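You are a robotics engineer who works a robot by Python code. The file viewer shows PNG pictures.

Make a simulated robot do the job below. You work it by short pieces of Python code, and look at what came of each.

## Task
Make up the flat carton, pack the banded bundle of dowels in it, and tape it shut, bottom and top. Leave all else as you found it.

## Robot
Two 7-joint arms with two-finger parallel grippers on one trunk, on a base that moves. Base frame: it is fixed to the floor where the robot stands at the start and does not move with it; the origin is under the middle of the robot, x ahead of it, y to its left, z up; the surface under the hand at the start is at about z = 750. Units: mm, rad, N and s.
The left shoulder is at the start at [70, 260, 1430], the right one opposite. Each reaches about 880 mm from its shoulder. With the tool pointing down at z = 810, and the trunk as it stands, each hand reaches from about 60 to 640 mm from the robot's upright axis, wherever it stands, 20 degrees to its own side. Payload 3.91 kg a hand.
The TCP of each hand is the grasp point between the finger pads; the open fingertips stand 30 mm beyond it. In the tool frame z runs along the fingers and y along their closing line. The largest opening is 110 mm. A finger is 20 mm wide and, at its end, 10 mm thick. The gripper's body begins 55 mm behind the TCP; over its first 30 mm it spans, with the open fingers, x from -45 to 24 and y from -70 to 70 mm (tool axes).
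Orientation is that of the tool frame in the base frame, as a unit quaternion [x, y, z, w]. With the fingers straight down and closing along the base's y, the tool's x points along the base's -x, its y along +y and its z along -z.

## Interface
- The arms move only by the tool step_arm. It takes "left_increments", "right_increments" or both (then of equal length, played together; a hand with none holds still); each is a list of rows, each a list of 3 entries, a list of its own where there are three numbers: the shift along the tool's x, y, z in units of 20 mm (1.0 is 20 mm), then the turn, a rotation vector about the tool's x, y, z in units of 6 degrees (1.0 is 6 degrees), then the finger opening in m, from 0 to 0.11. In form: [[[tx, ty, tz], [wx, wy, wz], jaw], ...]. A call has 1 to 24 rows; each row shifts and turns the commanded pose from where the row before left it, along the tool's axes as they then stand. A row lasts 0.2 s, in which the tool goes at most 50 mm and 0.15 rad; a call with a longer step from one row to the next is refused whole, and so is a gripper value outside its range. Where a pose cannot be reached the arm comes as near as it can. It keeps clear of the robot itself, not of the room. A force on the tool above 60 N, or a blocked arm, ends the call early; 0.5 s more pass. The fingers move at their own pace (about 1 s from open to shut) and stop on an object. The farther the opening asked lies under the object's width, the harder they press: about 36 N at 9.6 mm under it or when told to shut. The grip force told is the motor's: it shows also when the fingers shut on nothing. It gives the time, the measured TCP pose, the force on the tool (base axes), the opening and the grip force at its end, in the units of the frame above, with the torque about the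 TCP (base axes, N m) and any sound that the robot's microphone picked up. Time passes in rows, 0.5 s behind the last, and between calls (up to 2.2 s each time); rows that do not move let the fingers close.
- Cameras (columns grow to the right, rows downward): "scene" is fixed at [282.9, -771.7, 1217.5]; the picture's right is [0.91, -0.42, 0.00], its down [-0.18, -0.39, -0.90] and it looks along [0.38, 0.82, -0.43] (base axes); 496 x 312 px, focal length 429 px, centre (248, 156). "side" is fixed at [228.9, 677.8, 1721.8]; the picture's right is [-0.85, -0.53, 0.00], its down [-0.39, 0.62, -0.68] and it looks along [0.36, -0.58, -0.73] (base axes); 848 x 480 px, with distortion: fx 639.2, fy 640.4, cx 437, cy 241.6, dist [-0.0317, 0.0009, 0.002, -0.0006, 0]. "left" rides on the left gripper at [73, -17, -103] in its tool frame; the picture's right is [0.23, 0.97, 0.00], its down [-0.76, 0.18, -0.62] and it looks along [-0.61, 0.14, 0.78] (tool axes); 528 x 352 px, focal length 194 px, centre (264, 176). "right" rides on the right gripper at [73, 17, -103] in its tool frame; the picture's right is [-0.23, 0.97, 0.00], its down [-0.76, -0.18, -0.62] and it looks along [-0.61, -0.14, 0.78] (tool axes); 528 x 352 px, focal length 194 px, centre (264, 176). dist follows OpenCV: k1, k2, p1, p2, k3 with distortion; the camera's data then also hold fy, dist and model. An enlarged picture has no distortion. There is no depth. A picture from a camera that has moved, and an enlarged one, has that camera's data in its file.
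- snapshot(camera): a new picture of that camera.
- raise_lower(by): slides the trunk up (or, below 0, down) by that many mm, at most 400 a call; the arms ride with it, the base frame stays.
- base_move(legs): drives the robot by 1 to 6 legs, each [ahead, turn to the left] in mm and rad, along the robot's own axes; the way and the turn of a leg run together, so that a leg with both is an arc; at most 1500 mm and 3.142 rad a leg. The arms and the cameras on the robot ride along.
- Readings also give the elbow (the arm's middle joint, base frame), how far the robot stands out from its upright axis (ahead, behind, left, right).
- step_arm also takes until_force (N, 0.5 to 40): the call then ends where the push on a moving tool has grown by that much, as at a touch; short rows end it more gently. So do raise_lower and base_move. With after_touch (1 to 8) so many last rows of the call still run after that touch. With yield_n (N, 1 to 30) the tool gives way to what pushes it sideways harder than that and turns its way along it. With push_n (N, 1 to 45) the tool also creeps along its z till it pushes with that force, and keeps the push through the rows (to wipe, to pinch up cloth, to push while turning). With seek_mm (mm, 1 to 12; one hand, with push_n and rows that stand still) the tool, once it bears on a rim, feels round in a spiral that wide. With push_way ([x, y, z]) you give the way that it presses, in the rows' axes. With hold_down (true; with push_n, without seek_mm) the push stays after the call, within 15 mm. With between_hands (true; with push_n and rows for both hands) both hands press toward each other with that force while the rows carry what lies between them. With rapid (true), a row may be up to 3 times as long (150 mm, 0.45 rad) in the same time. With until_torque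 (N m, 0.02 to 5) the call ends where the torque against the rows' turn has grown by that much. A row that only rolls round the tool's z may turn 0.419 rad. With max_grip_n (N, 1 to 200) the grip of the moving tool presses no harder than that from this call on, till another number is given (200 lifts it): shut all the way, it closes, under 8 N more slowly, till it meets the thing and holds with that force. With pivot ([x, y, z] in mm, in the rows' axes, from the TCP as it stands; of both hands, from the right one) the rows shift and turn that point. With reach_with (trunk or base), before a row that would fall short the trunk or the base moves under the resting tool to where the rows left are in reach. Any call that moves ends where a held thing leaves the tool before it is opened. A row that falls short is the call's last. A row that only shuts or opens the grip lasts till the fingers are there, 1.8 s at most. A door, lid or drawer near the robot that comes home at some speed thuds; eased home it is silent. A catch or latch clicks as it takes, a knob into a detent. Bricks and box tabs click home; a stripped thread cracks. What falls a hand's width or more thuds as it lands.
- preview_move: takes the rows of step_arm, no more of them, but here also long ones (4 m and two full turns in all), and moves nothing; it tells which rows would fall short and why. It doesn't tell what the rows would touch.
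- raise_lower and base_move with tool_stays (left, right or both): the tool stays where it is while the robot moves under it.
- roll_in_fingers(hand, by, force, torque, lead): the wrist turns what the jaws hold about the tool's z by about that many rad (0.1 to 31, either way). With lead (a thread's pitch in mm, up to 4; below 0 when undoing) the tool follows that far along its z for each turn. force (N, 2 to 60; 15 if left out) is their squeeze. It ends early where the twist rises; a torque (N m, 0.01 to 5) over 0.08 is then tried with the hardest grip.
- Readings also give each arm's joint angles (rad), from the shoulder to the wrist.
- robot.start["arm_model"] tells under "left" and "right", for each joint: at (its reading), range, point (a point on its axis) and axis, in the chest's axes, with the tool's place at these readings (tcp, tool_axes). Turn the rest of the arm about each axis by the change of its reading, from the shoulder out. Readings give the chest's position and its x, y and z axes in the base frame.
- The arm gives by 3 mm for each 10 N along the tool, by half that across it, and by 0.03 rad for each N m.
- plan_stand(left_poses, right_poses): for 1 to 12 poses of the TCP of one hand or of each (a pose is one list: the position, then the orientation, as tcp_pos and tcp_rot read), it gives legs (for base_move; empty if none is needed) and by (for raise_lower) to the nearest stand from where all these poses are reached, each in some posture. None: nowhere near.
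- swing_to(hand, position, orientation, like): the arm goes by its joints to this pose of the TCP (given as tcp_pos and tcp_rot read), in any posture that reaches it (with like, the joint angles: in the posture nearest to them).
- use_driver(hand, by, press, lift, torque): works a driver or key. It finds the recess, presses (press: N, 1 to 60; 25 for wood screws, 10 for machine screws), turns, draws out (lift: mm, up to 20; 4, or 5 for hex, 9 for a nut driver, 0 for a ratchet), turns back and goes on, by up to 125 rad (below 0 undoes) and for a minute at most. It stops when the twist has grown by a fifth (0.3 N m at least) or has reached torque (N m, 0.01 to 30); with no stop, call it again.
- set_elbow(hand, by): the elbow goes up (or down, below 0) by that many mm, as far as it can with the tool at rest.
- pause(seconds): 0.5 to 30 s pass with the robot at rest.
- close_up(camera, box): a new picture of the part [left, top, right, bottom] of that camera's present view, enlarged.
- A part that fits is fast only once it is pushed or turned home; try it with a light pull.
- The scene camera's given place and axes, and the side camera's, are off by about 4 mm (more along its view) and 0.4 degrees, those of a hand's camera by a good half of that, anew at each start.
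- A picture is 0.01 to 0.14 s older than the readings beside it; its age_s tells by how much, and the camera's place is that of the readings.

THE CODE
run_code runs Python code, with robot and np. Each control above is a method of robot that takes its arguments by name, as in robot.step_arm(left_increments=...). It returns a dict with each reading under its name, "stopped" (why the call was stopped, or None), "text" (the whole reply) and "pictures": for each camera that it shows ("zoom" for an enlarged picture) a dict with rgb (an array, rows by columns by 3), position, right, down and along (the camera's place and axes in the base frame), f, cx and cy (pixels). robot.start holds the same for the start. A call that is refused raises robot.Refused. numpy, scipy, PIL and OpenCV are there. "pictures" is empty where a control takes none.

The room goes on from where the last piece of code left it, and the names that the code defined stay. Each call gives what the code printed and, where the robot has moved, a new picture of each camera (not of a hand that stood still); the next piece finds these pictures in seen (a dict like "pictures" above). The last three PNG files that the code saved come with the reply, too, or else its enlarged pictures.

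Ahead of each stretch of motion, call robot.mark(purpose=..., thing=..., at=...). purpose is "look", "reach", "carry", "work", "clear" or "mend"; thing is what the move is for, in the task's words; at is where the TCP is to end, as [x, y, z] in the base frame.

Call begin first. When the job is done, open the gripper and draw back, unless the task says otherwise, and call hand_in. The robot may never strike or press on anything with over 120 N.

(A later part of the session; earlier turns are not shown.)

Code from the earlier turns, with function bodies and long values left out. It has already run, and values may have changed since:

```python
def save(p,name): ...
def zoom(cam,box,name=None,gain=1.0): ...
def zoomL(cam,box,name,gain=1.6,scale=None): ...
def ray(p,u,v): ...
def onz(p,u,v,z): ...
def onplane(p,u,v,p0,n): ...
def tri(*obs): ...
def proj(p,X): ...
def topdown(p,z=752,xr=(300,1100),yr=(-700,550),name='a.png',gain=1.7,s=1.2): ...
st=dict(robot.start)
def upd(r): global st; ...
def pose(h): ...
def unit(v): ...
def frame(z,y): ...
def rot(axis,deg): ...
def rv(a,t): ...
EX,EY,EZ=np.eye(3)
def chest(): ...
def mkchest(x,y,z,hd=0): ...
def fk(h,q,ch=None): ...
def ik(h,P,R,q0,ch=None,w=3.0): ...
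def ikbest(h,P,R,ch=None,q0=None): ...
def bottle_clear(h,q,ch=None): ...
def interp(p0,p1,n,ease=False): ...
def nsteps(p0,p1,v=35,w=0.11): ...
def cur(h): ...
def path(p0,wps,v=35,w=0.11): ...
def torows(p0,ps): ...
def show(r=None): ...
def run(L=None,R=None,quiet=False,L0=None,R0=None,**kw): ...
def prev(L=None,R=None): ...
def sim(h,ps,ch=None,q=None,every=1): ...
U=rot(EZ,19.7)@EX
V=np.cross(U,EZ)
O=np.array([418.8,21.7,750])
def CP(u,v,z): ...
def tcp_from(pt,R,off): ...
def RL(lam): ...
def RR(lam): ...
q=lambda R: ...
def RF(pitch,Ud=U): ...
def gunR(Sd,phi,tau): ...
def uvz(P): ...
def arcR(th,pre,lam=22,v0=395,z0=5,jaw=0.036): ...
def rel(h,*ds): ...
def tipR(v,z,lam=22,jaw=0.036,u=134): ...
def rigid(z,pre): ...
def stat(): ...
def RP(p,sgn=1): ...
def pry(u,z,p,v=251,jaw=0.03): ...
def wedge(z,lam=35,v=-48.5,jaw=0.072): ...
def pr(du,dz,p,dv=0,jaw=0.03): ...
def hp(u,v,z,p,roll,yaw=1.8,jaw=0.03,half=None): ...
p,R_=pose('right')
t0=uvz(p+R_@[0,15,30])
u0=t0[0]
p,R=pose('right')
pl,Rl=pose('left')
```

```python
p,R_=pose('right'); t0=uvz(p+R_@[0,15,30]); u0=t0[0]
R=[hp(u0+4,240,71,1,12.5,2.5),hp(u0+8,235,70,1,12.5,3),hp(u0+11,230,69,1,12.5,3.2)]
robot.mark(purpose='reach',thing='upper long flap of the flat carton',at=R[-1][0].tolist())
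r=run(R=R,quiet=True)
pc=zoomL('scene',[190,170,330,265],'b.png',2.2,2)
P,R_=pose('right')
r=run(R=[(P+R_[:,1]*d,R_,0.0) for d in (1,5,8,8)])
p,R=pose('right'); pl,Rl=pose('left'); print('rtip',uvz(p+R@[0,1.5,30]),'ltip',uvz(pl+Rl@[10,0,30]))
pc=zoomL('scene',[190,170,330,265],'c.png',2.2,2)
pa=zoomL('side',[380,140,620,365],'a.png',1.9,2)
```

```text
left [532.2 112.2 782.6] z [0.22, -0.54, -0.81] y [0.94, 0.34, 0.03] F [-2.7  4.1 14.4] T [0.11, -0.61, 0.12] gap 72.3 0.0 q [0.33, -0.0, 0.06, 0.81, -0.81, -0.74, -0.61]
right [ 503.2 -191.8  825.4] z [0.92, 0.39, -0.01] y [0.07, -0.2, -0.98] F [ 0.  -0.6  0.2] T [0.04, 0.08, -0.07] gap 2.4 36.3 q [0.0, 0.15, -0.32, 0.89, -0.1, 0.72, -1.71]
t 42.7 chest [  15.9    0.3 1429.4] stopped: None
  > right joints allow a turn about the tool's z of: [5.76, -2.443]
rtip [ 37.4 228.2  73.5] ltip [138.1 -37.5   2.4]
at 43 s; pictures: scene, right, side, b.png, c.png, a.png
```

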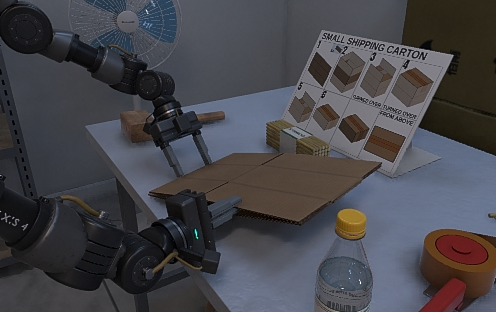

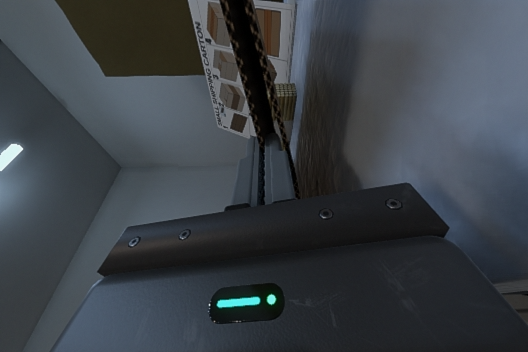

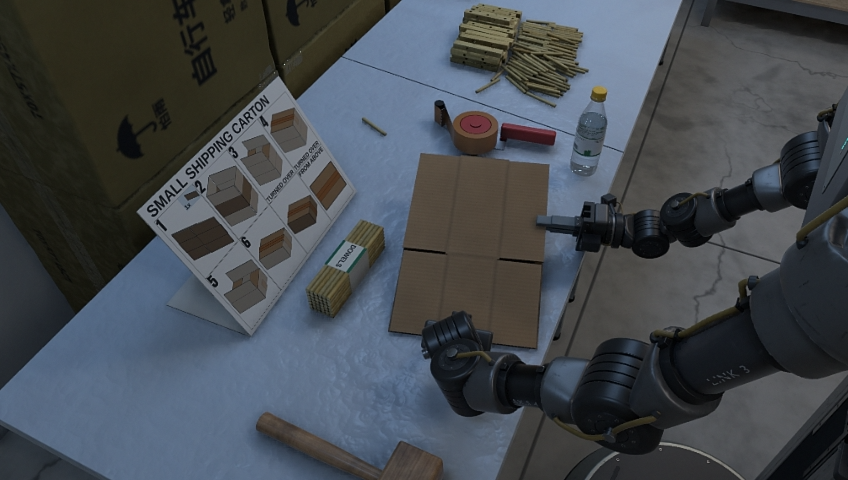

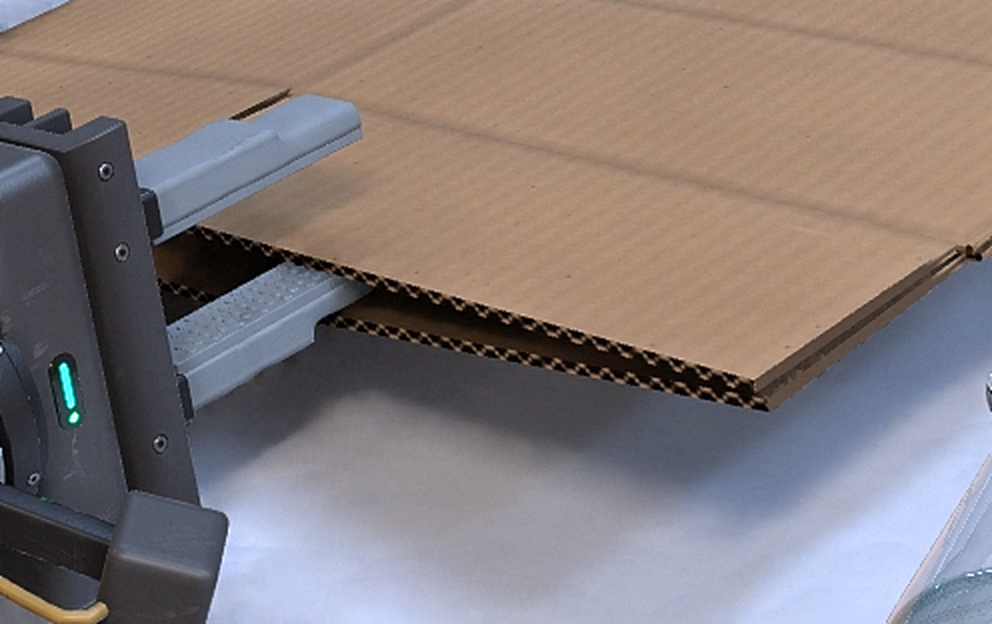

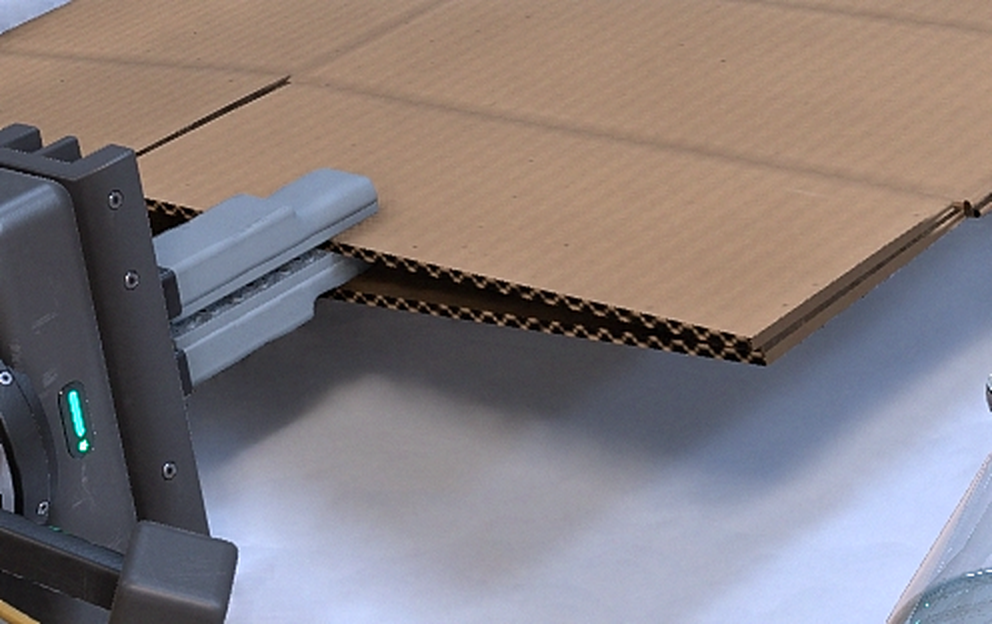

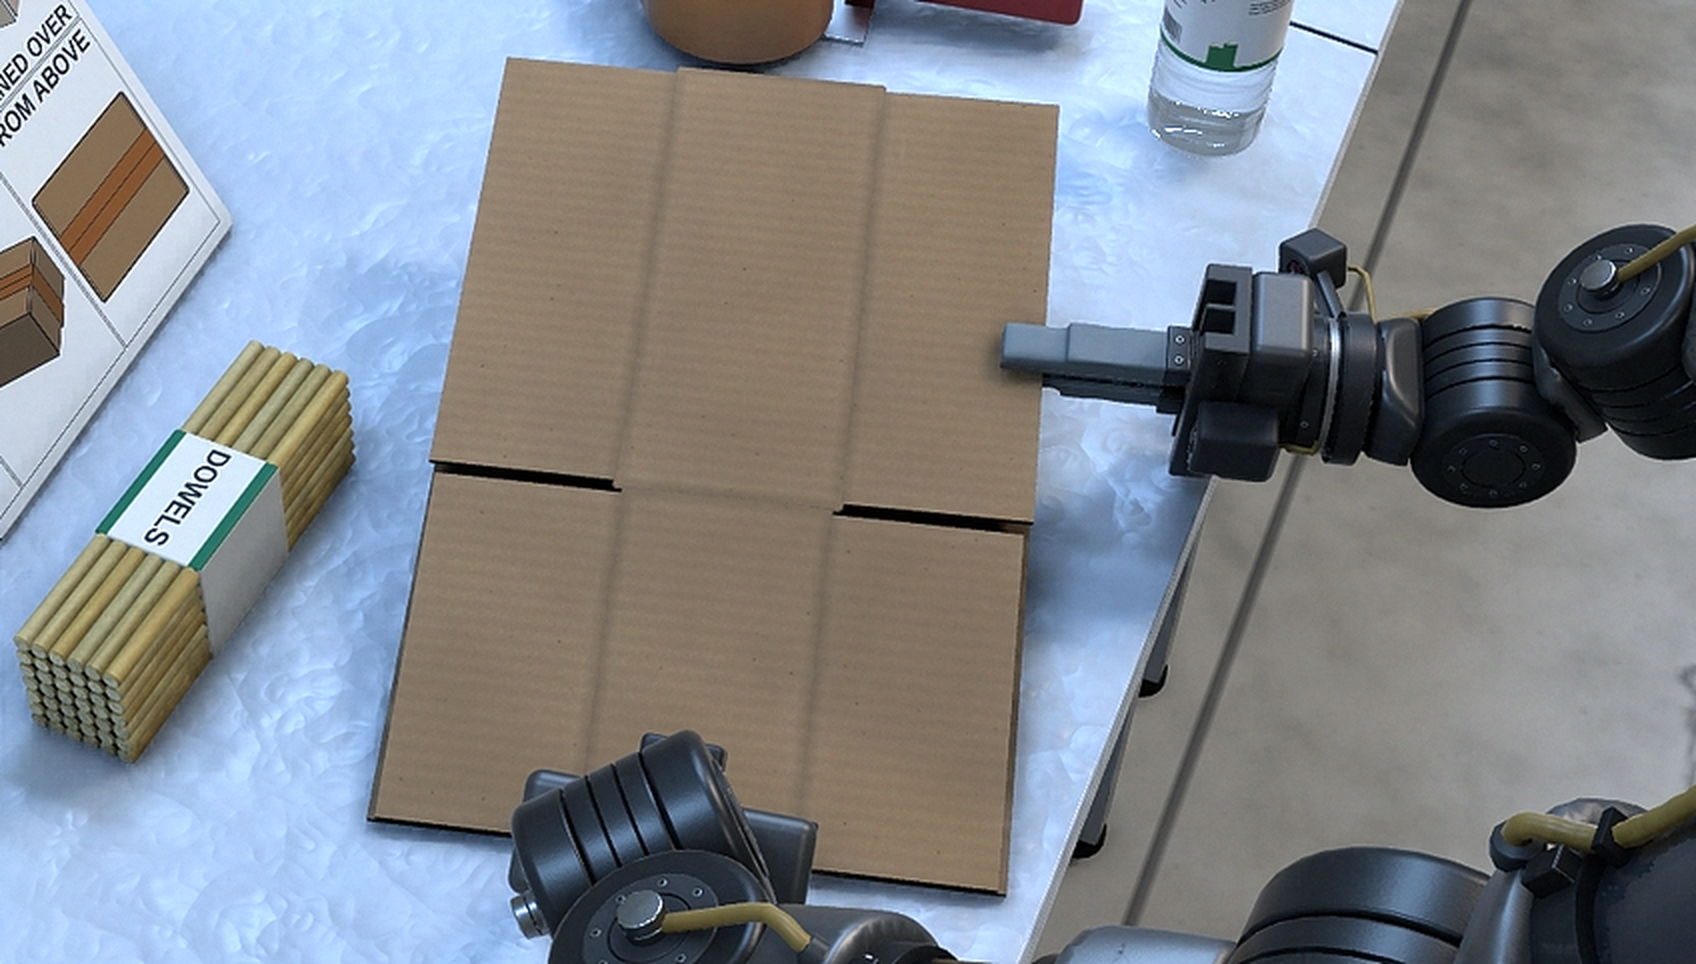

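```python
a1,a2=uvz(onz(pa,1004,895,750)),uvz(onz(pa,366,822,750)); print(a1,a2,'yaw',np.degrees(np.arctan2(a1[1]-a2[1],a2[0]-a1[0])))
yaw0=np.degrees(np.arctan2(a1[1]-a2[1],a2[0]-a1[0]))
Apt=CP(178,-34.5,3.3)
P,R_=pose('right'); G=P+R_@[0,0,22]
Y0=rot(EZ,yaw0); g=np.array([(G-Apt)@(Y0@V),(G-Apt)[2]]); tau0=np.degrees(np.arcsin(R_[2,0]))
Wd=171.0
from scipy.optimize import fsolve
al0,d0=fsolve(lambda x:[Wd*np.cos(np.radians(x[0]))+x[1]*np.cos(np.radians(tau0))-g[0],Wd*np.sin(np.radians(x[0]))+x[1]*np.sin(np.radians(tau0))-g[1]],[16,100])
print(g,tau0,al0,d0)
def panel(al,tau,yaw,pre=0.0):
    Y=rot(EZ,yaw); B=Apt+Y@(V*(Wd*np.cos(np.radians(al))-pre)+EZ*Wd*np.sin(np.radians(al))); return B,Y@rot(U,-tau)
B0,Q0=panel(al0,tau0,yaw0); gp,gR=Q0.T@(P-B0),Q0.T@R_
def opn(al,tau,yaw=0,pre=0.0):
    B,Q=panel(al,tau,yaw,pre); return (B+Q@gp,Q@gR,0.0)
R=[opn(al0+1.5,tau0-1.5,yaw0*.7,1),opn(al0+3,tau0-3,yaw0*.4,2),opn(al0+5,tau0-5,yaw0*.15,3),opn(al0+7,tau0-7,0,3)]
robot.mark(purpose='work',thing='flat carton',at=opn(90,0)[0].tolist())
r=run(R=R)
print('F',uvz(O+st['right_force']),'T',uvz(O+1000*np.array(st['right_wrist_torque'])))
pc=zoomL('scene',[120,100,400,290],'c.png',2.0,3)
```

```text
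[  3.3 -11.4   0. ] [275.8 -32.3   0. ] yaw 4.378644003485668
[250.7  71.8] 12.499405556413167 17.819030308581052 89.99947807572384
left [531.3 113.7 781.5] z [0.19, -0.55, -0.81] y [0.95, 0.33, 0.01] F [-0.1  8.  12.3] T [-0.11, 0.21, -0.31] gap 72.1 0.0 q [0.35, 0.0, 0.06, 0.78, -0.82, -0.74, -0.61]
right [ 477.7 -181.7  834.5] z [0.95, 0.31, -0.01] y [0.02, -0.1, -0.99] F [-0.2 -9.8  1.3] T [-0.06, -0.1, -0.27] gap 2.4 36.1 q [-0.11, 0.1, -0.25, 1.04, -0.07, 0.65, -1.65]
t 43.8 chest [  16.2    0.2 1429.3] stopped: None
  > right joints allow a turn about the tool's z of: [6.109, -2.793]
F [-3.5  9.2  1.3] T [ -90.2   73.9 -270. ]
at 44 s; pictures: scene, right, side, c.png
```

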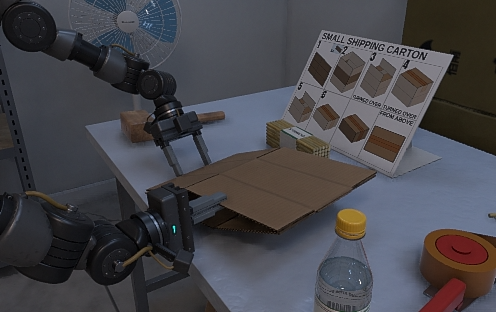

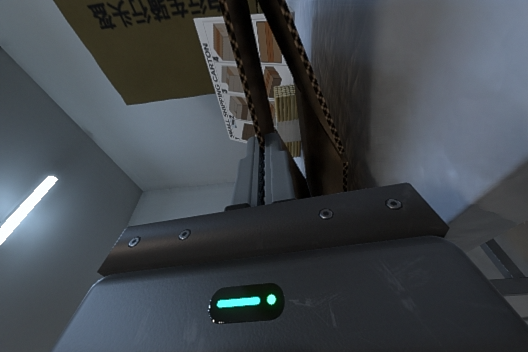

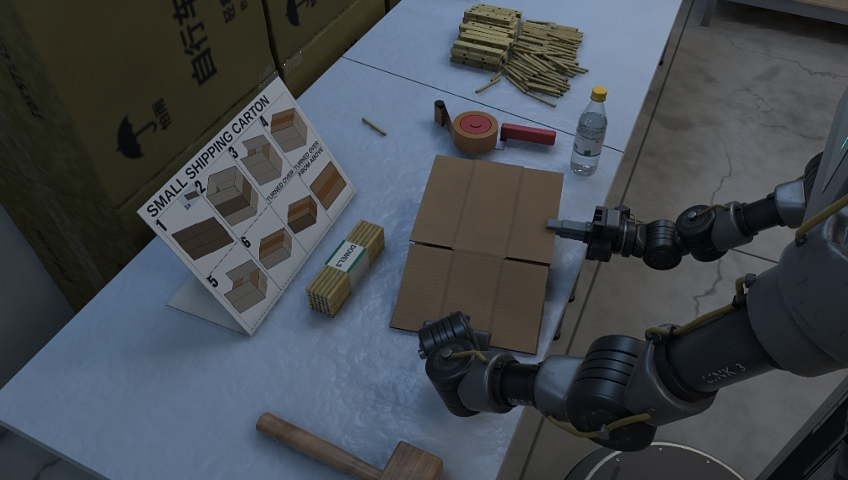

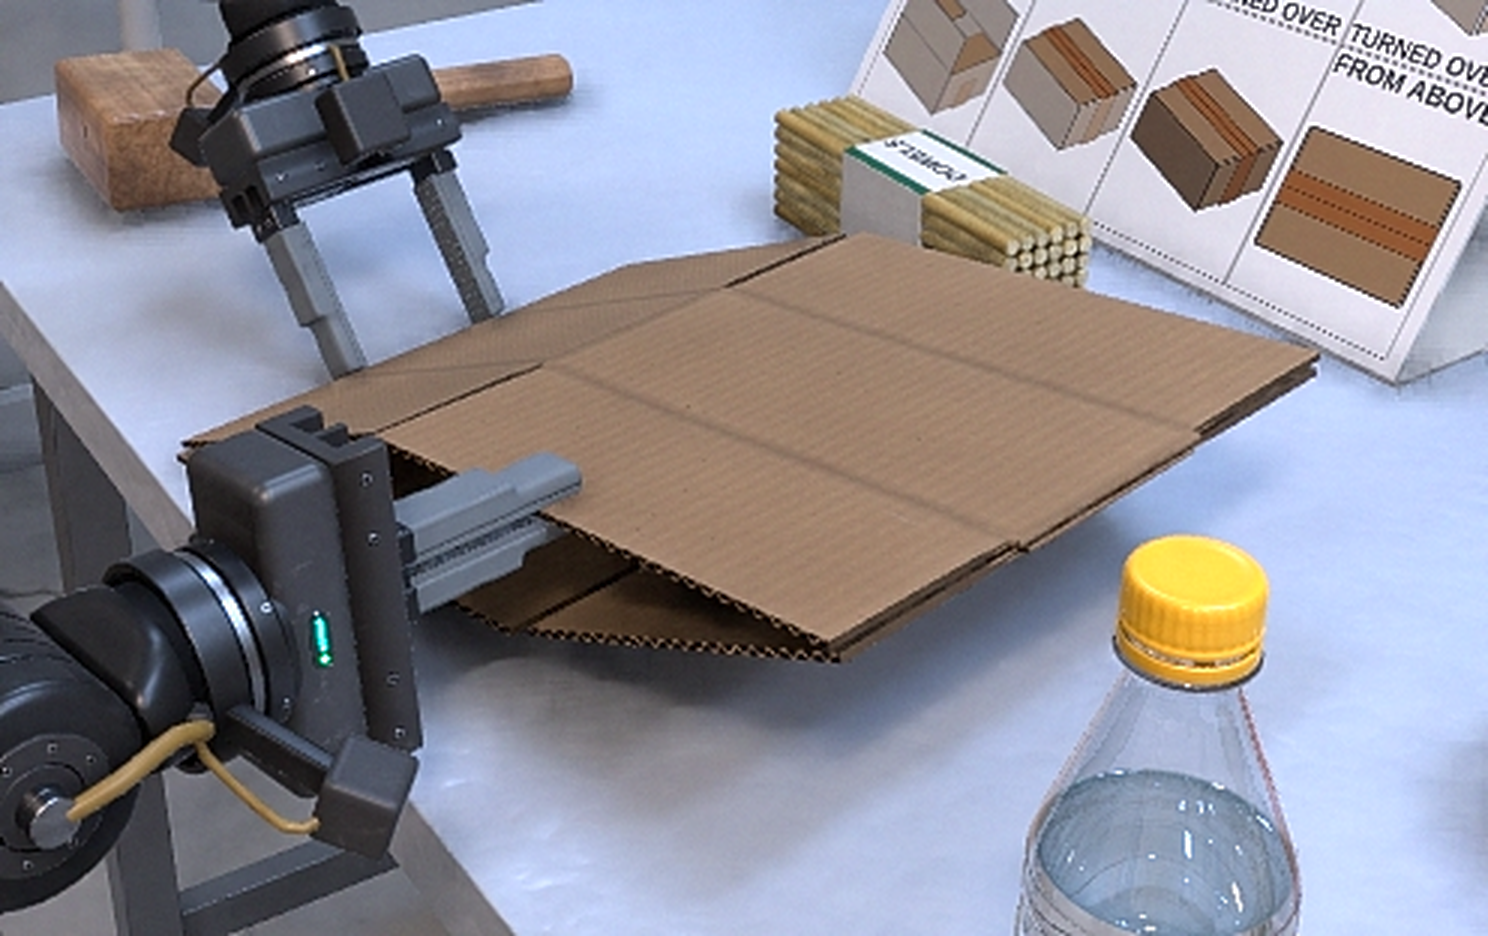

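```python
def Av(al): a=np.radians(al); return max(0,-22.5+3.3/np.sin(a)-9.5/np.tan(a)+34.5)
def op2(al,tau=0,pre=1.0): return opn(al,tau,0.3,pre-Av(al))
def ft(): print('F',uvz(O+st['right_force']),'T',uvz(O+1000*np.array(st['right_wrist_torque'])),'FL',uvz(O+st['left_force']))
last=opn(al0+7,tau0-7,0,3)
R=[op2(28,4,1.5),op2(32,2),op2(38,0.5),op2(45),op2(52),op2(60)]
prev(R=R+[op2(a) for a in (70,80,90,100)])
r=run(rel('left',EZ*1,EZ*2),R,R0=last); ft(); last=R[-1]
pc=zoomL('scene',[110,70,400,290],'c.png',2.0,2)
```

```text
every row is in reach
left [531.  115.2 783.3] z [0.19, -0.55, -0.81] y [0.94, 0.33, -0.0] F [-1.1  7.8 12.6] T [-0.25, 0.17, -0.1] gap 72.0 0.0 q [0.35, 0.0, 0.07, 0.79, -0.84, -0.75, -0.6]
right [ 459.3 -124.2  902.5] z [0.95, 0.32, -0.01] y [-0.01, -0.01, -1.0] F [-0.8 -3.   0.2] T [-0.01, -0.01, -0.13] gap 2.4 35.8 q [-0.26, 0.02, -0.23, 1.42, -0.1, 0.39, -1.66]
t 45.4 chest [  17.     0.4 1428.5] stopped: None
  > left joints allow a turn about the tool's z of: [4.363, -1.047]
  > right joints allow a turn about the tool's z of: [1.571, -2.094]
F [-1.8  2.6  0.2] T [ -12.8    6.  -130. ] FL [ 1.6 -7.7 12.6]
at 45 s; pictures: scene, right, side, c.png
```

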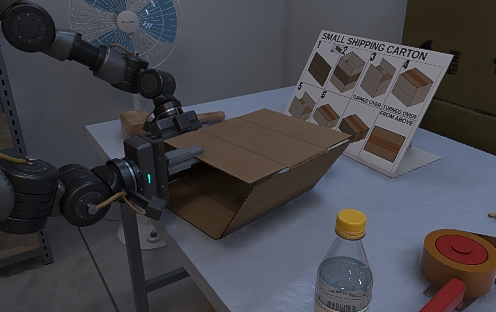

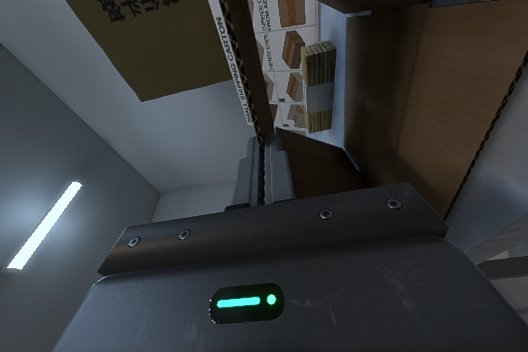

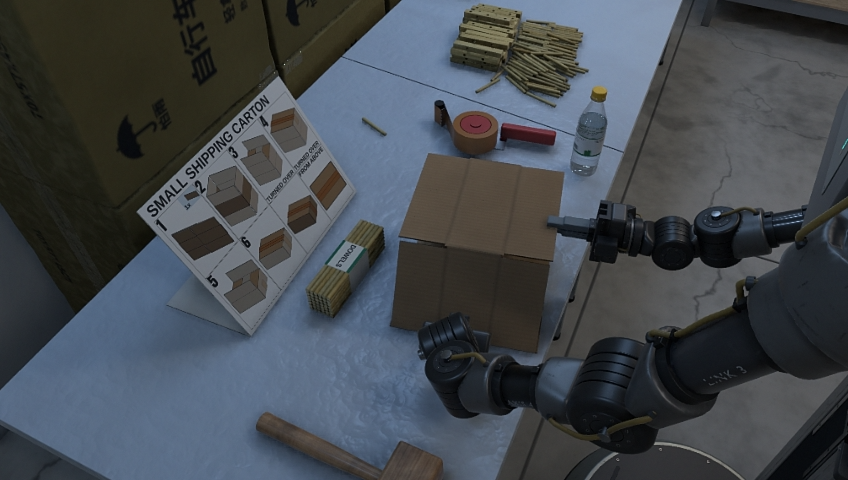

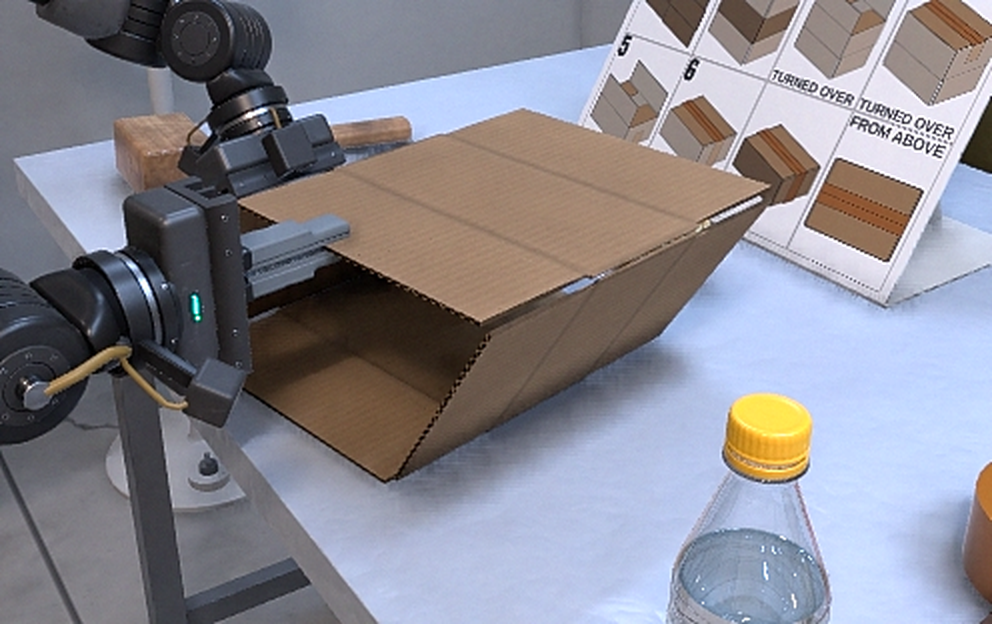

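```python
pa=zoomL('scene',[235,125,360,205],'a.png',2.2,3)
pb=zoomL('left',[100,60,430,230],'b.png',2.2,2)
```

```text
at 45 s; pictures: a.png, b.png
```

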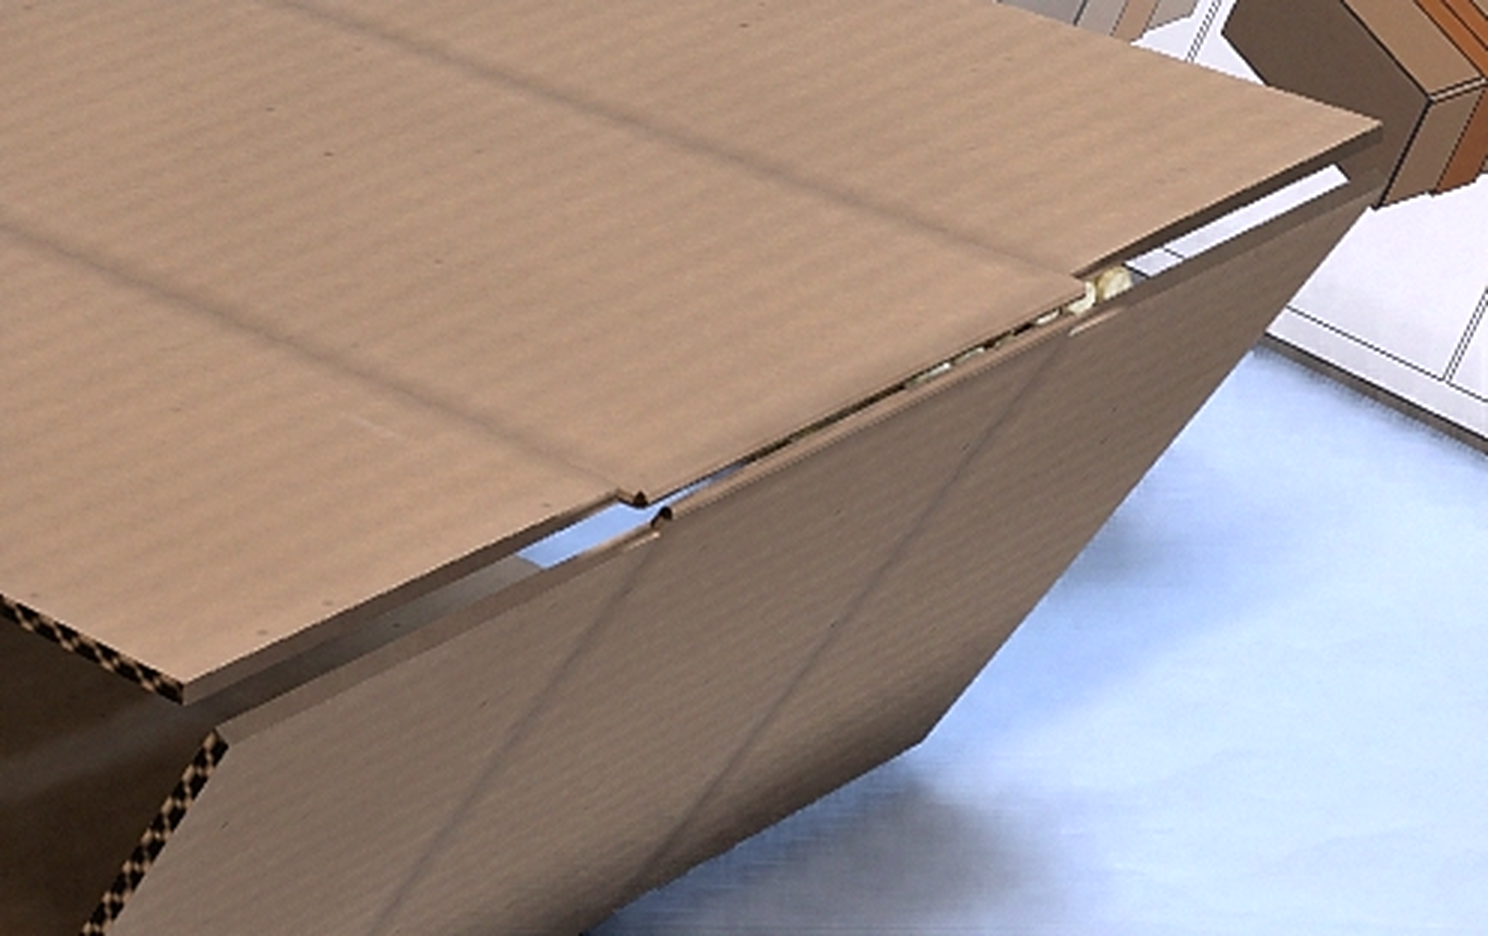

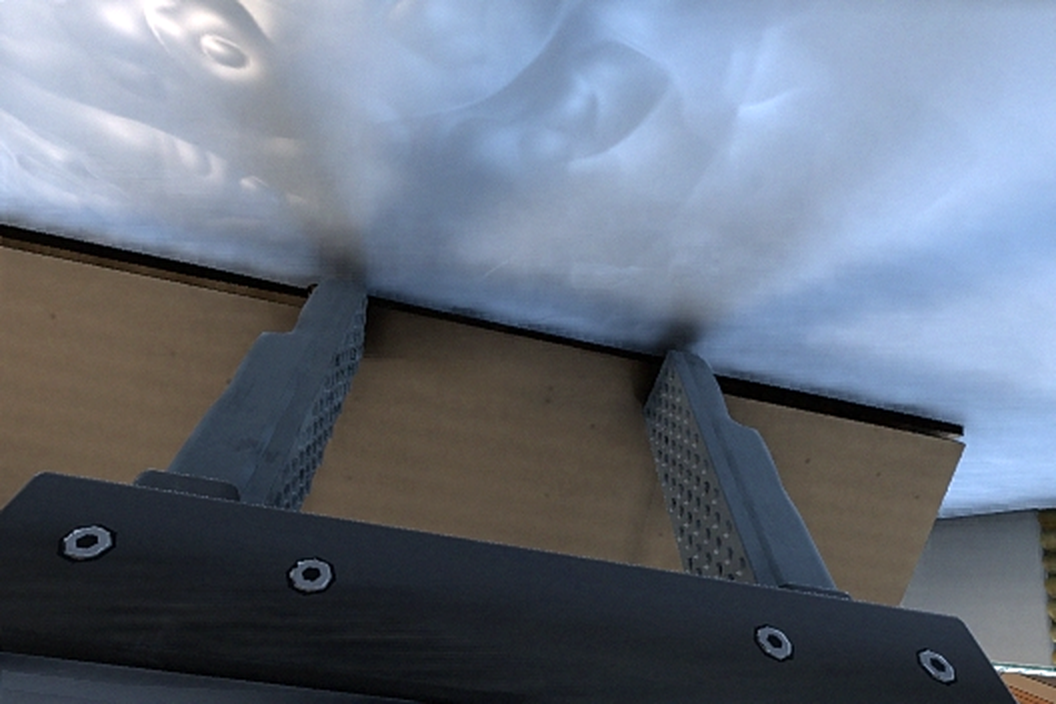

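```python
pl,Rl=pose('left'); c=pl+Rl@[-10,0,30]
def lrot(d,deg):
    Rn=rot(U,-deg)@Rl; return (tcp_from(c+d,Rn,[-10,0,30]),Rn,0.072)
print(lrot(0*EZ,7)[1][:,2])
L=[lrot(EZ*2-V*1,1),lrot(EZ*3-V*1.5,3),lrot(EZ*3-V*1.5,5),lrot(EZ*3-V*1.5,7)]
R=[op2(a,pre=3) for a in (67,74,81,88,94,100)]
r=run(L,R,R0=last); ft(); last=R[-1]
pc=zoomL('scene',[90,60,380,280],'c.png',2.0,3)
pa=zoomL('side',[360,150,620,370],'a.png',1.9,2)
```

```text
[ 0.2 -0.6 -0.7]
left [528.1 113.1 779.5] z [0.23, -0.63, -0.74] y [0.94, 0.33, 0.0] F [-0.1  1.6  0.4] T [0.03, 0.02, -0.03] gap 72.5 0.0 q [0.37, 0.02, 0.12, 0.67, -0.89, -0.61, -0.66]
right [424.  -20.5 922.3] z [0.95, 0.32, -0.01] y [-0.01, -0.0, -1.0] F [-0.2 -1.5  3. ] T [0.13, -0.25, -0.19] gap 2.4 36.2 q [-0.34, -0.13, -0.37, 1.45, -0.0, 0.38, -1.81]
t 47.0 chest [  18.2    1.  1429.6] stopped: None
  > left joints allow a turn about the tool's z of: [4.363, -1.571]
  > right joints allow a turn about the tool's z of: [0.0, -1.92]
F [-0.7  1.3  3. ] T [  38.1  279.2 -190. ] FL [ 0.4 -1.5  0.4]
at 47 s; pictures: scene, right, left, side, c.png, a.png
```

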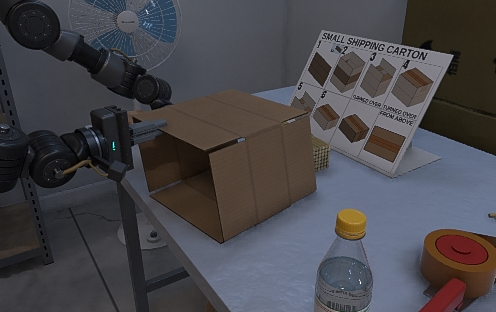

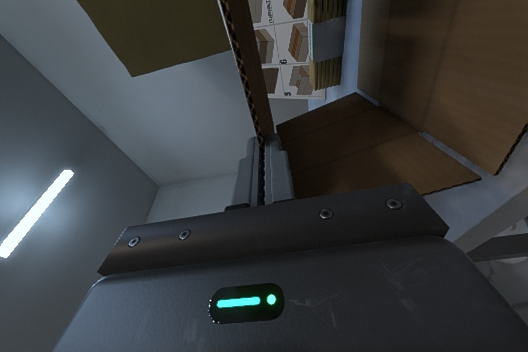

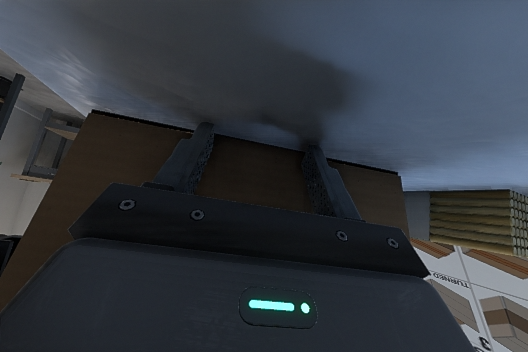

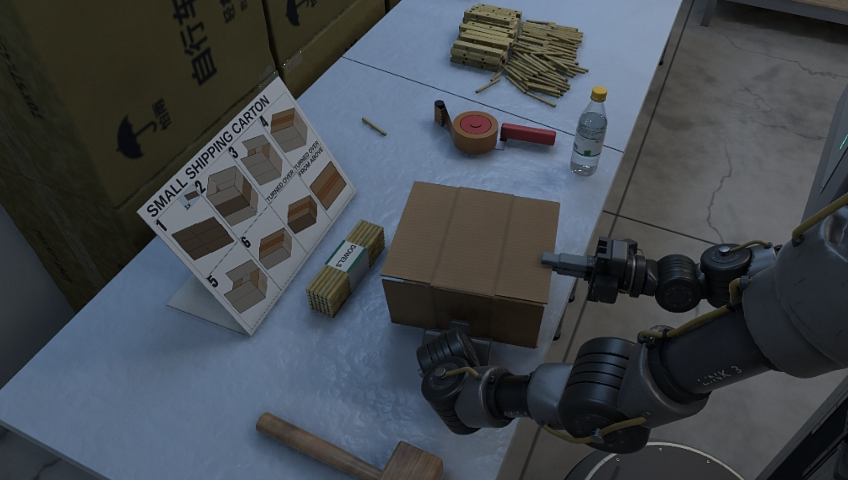

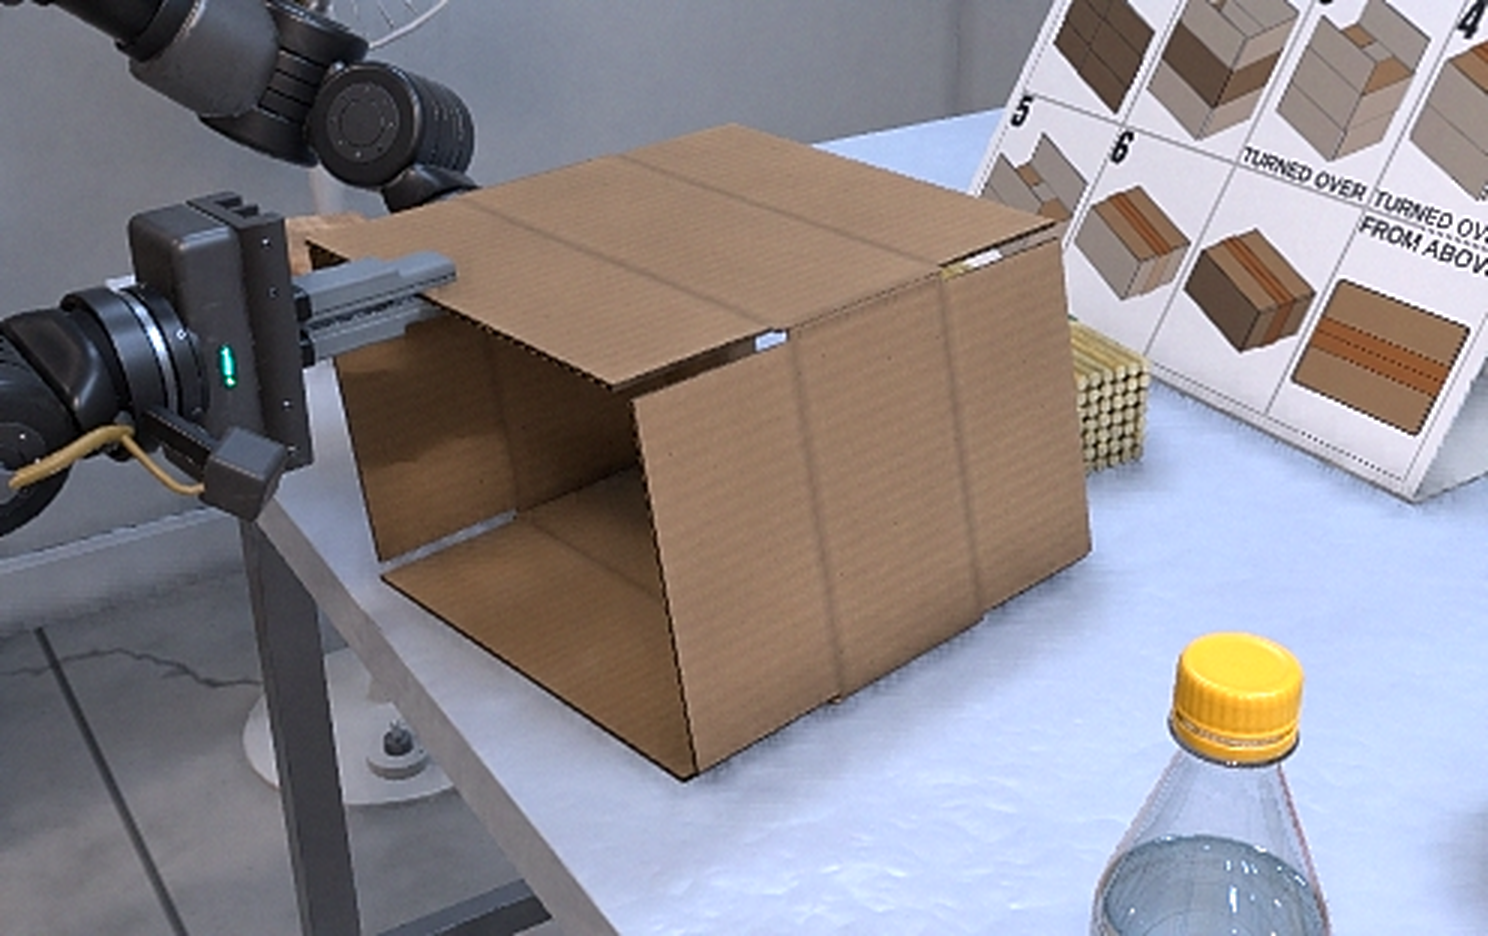

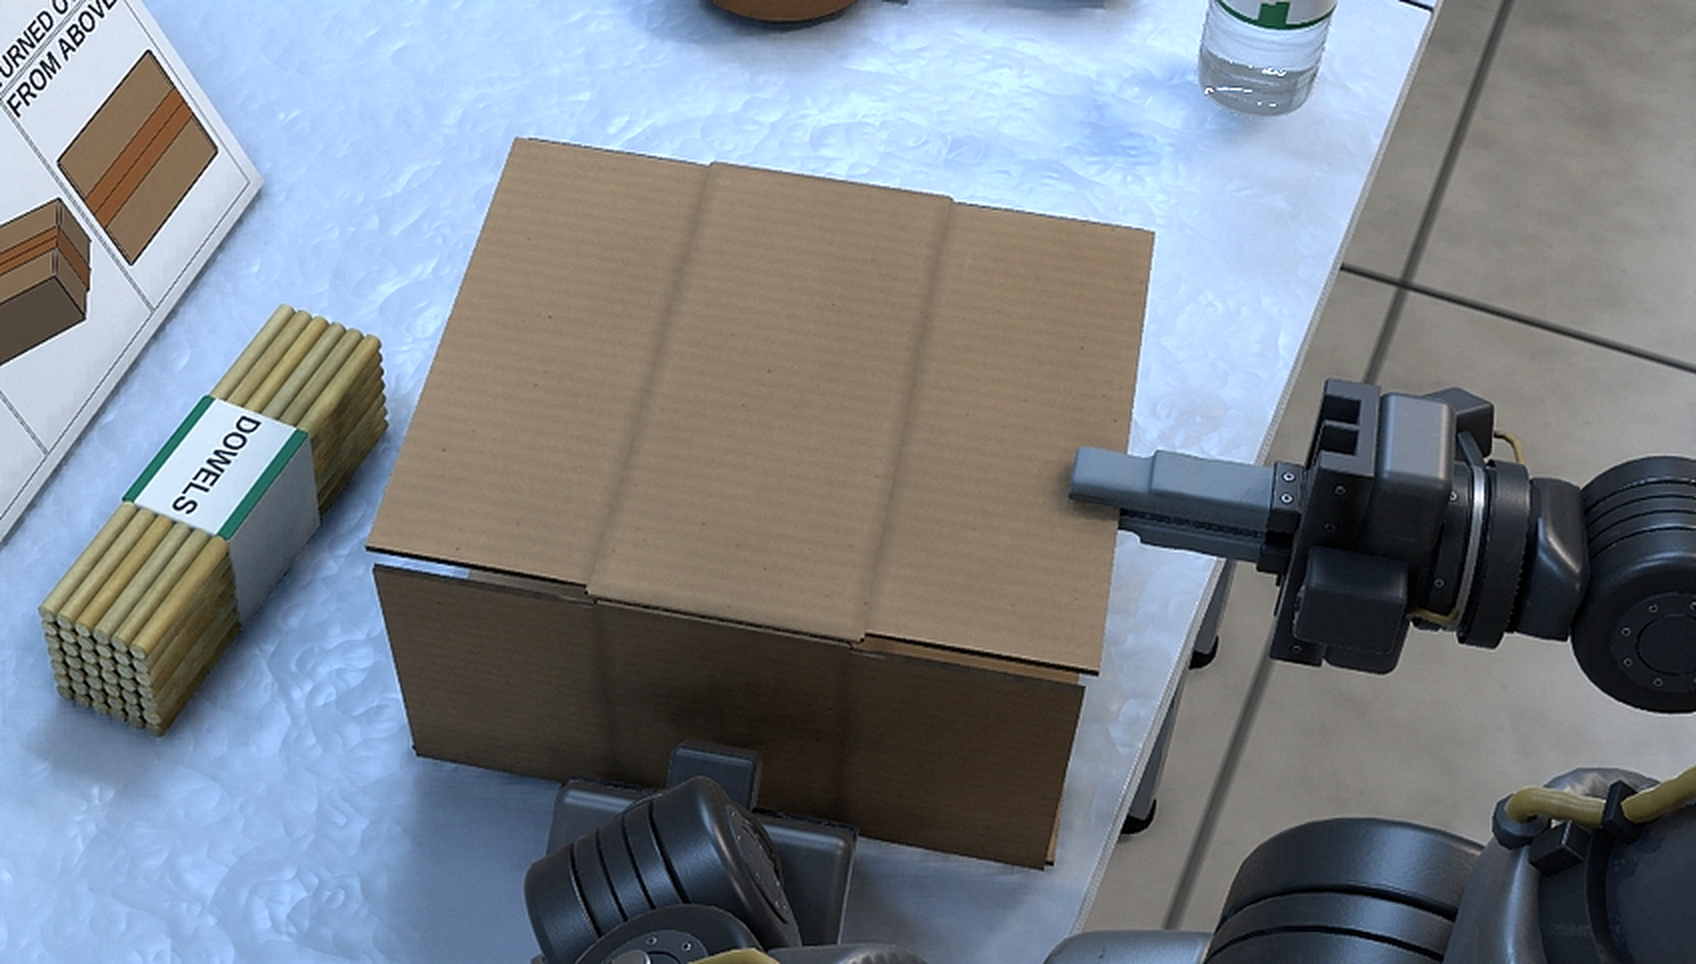

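```python
for n,a,b in [('top near R',(612,384),(1154,232)),('top far R',(1056,222),(517,138)),('top far L',(735,122),(366,545)),('top near L',(306,241),(1099,668)),('wall near R',(787,326),(951,198)),('wall far R',(940,269),(713,162))]:
    x,e=tri((pc,*a),(pa,*b)); print(n,uvz(x),e)
print('bottom',uvz(onz(pc,684,782,750)),uvz(onz(pc,380,579,750)),uvz(onz(pc,839,703,750)),uvz(onz(pc,983,621,750)))
P0,R_=pose('right'); print(uvz(P0))
r=run(R=rel('right',V*8+EZ*4,V*18+EZ*8,V*28+EZ*10)); ft()
pc=zoomL('scene',[90,60,380,280],'c.png',2.0,3)
pb=zoomL('left',[100,60,430,230],'b.png',2.2,2)
```

```text
top near R [  1.6 192.4 173.2] [0.8, 0.8]
top far R [274.2 194.  172.3] [1.1, 1.1]
top far L [277.  -38.7 171.1] [0.1, 0.1]
top near L [  2.9 -38.1 170.4] [0.3, 0.3]
wall near R [ 88.3 197.8 172.5] [1.1, 1.1]
wall far R [188.5 196.4 172.2] [1.6, 1.6]
bottom [  3.5 224.3   0. ] [ 3.5 -6.   0. ] [ 90.6 229.4   0. ] [188.6 229.7   0. ]
[ -9.3  41.5 172.3]
left [528.5 113.2 779.4] z [0.23, -0.63, -0.74] y [0.94, 0.34, 0.0] F [ 1.1  1.3 -0.2] T [-0.02, 0.02, 0.06] gap 72.5 0.1 q [0.37, 0.02, 0.12, 0.66, -0.89, -0.61, -0.66]
right [433.8 -46.3 930.8] z [0.95, 0.32, -0.02] y [-0.02, -0.01, -1.0] F [ 0.2 -1.9 -0.6] T [-0.19, 0.08, -0.2] gap 2.4 36.1 q [-0.34, -0.1, -0.32, 1.52, -0.04, 0.31, -1.79]
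t 48.8 chest [  18.6    0.5 1429.9] stopped: None
  > right joints allow a turn about the tool's z of: [0.349, -1.92]
F [-0.5  1.9 -0.6] T [-151.9 -139.4 -200. ] FL [ 1.5 -0.9 -0.2]
at 49 s; pictures: scene, right, side, c.png, b.png
```

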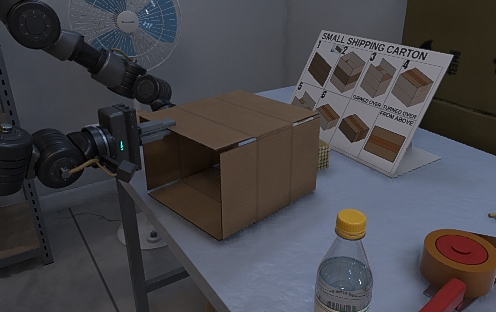

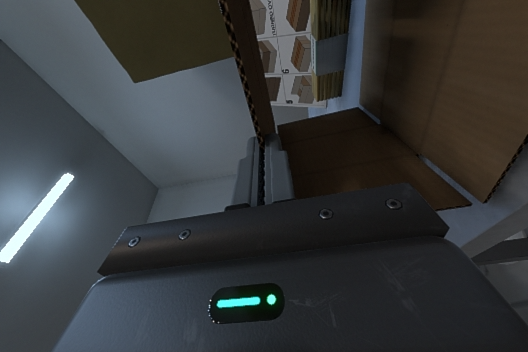

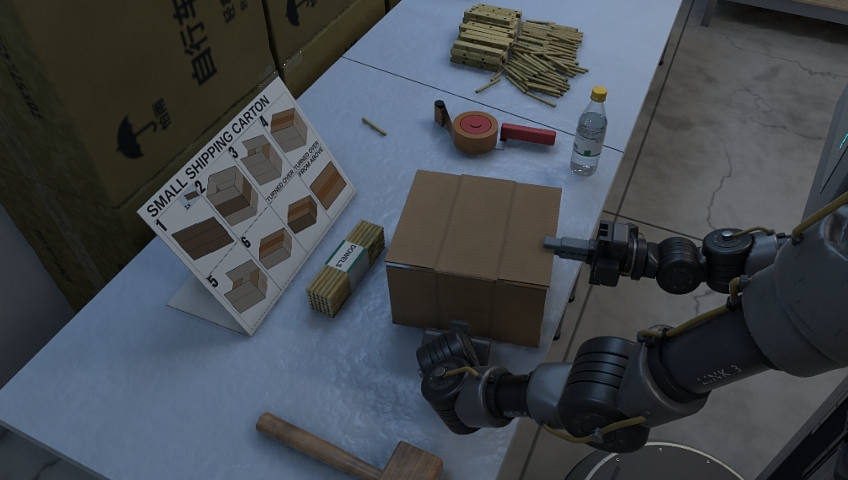

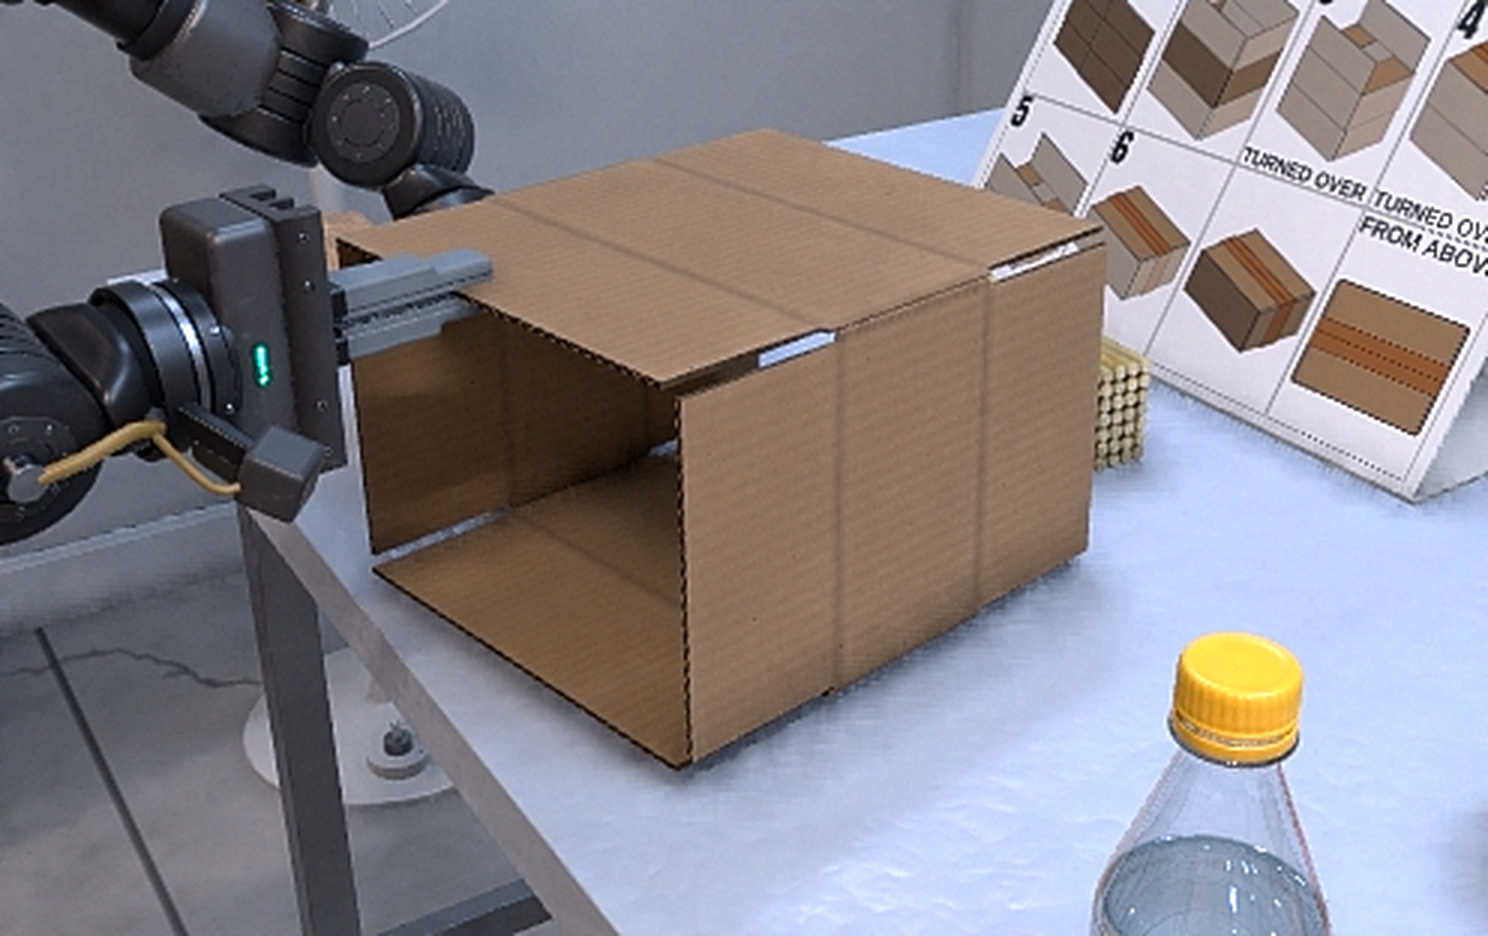

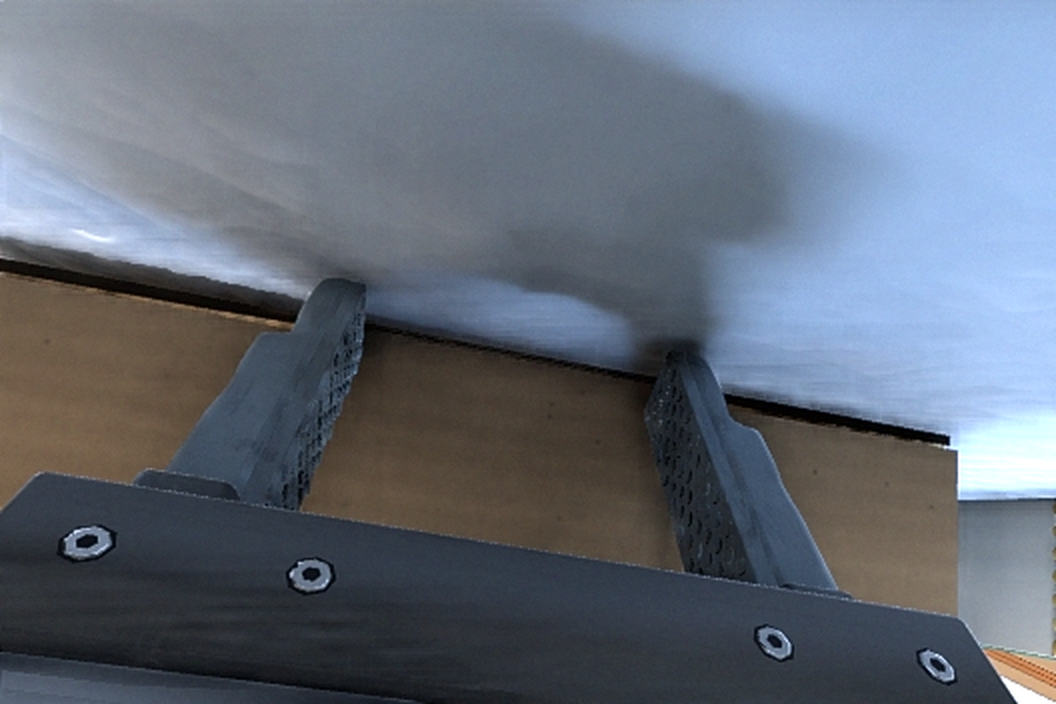

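```python
r=run(R=rel('right',V*15-EZ*0,V*30-EZ*1,V*45-EZ*4,V*45-EZ*4,V*45-EZ*4,V*45-EZ*4),quiet=True); ft()
pc=zoomL('scene',[90,60,380,280],'c.png',2.0,3)
pb=zoomL('left',[100,60,430,230],'b.png',2.2,2)
print(uvz(pose('right')[0]))
```

```text
F [ 1.4 -0.3 -0.8] T [ -48.4 -102.3  -60. ] FL [ 0.3  0.4 -0.2]
[-10.1 112.9 178.4]
at 50 s; pictures: scene, right, side, c.png, b.png
```

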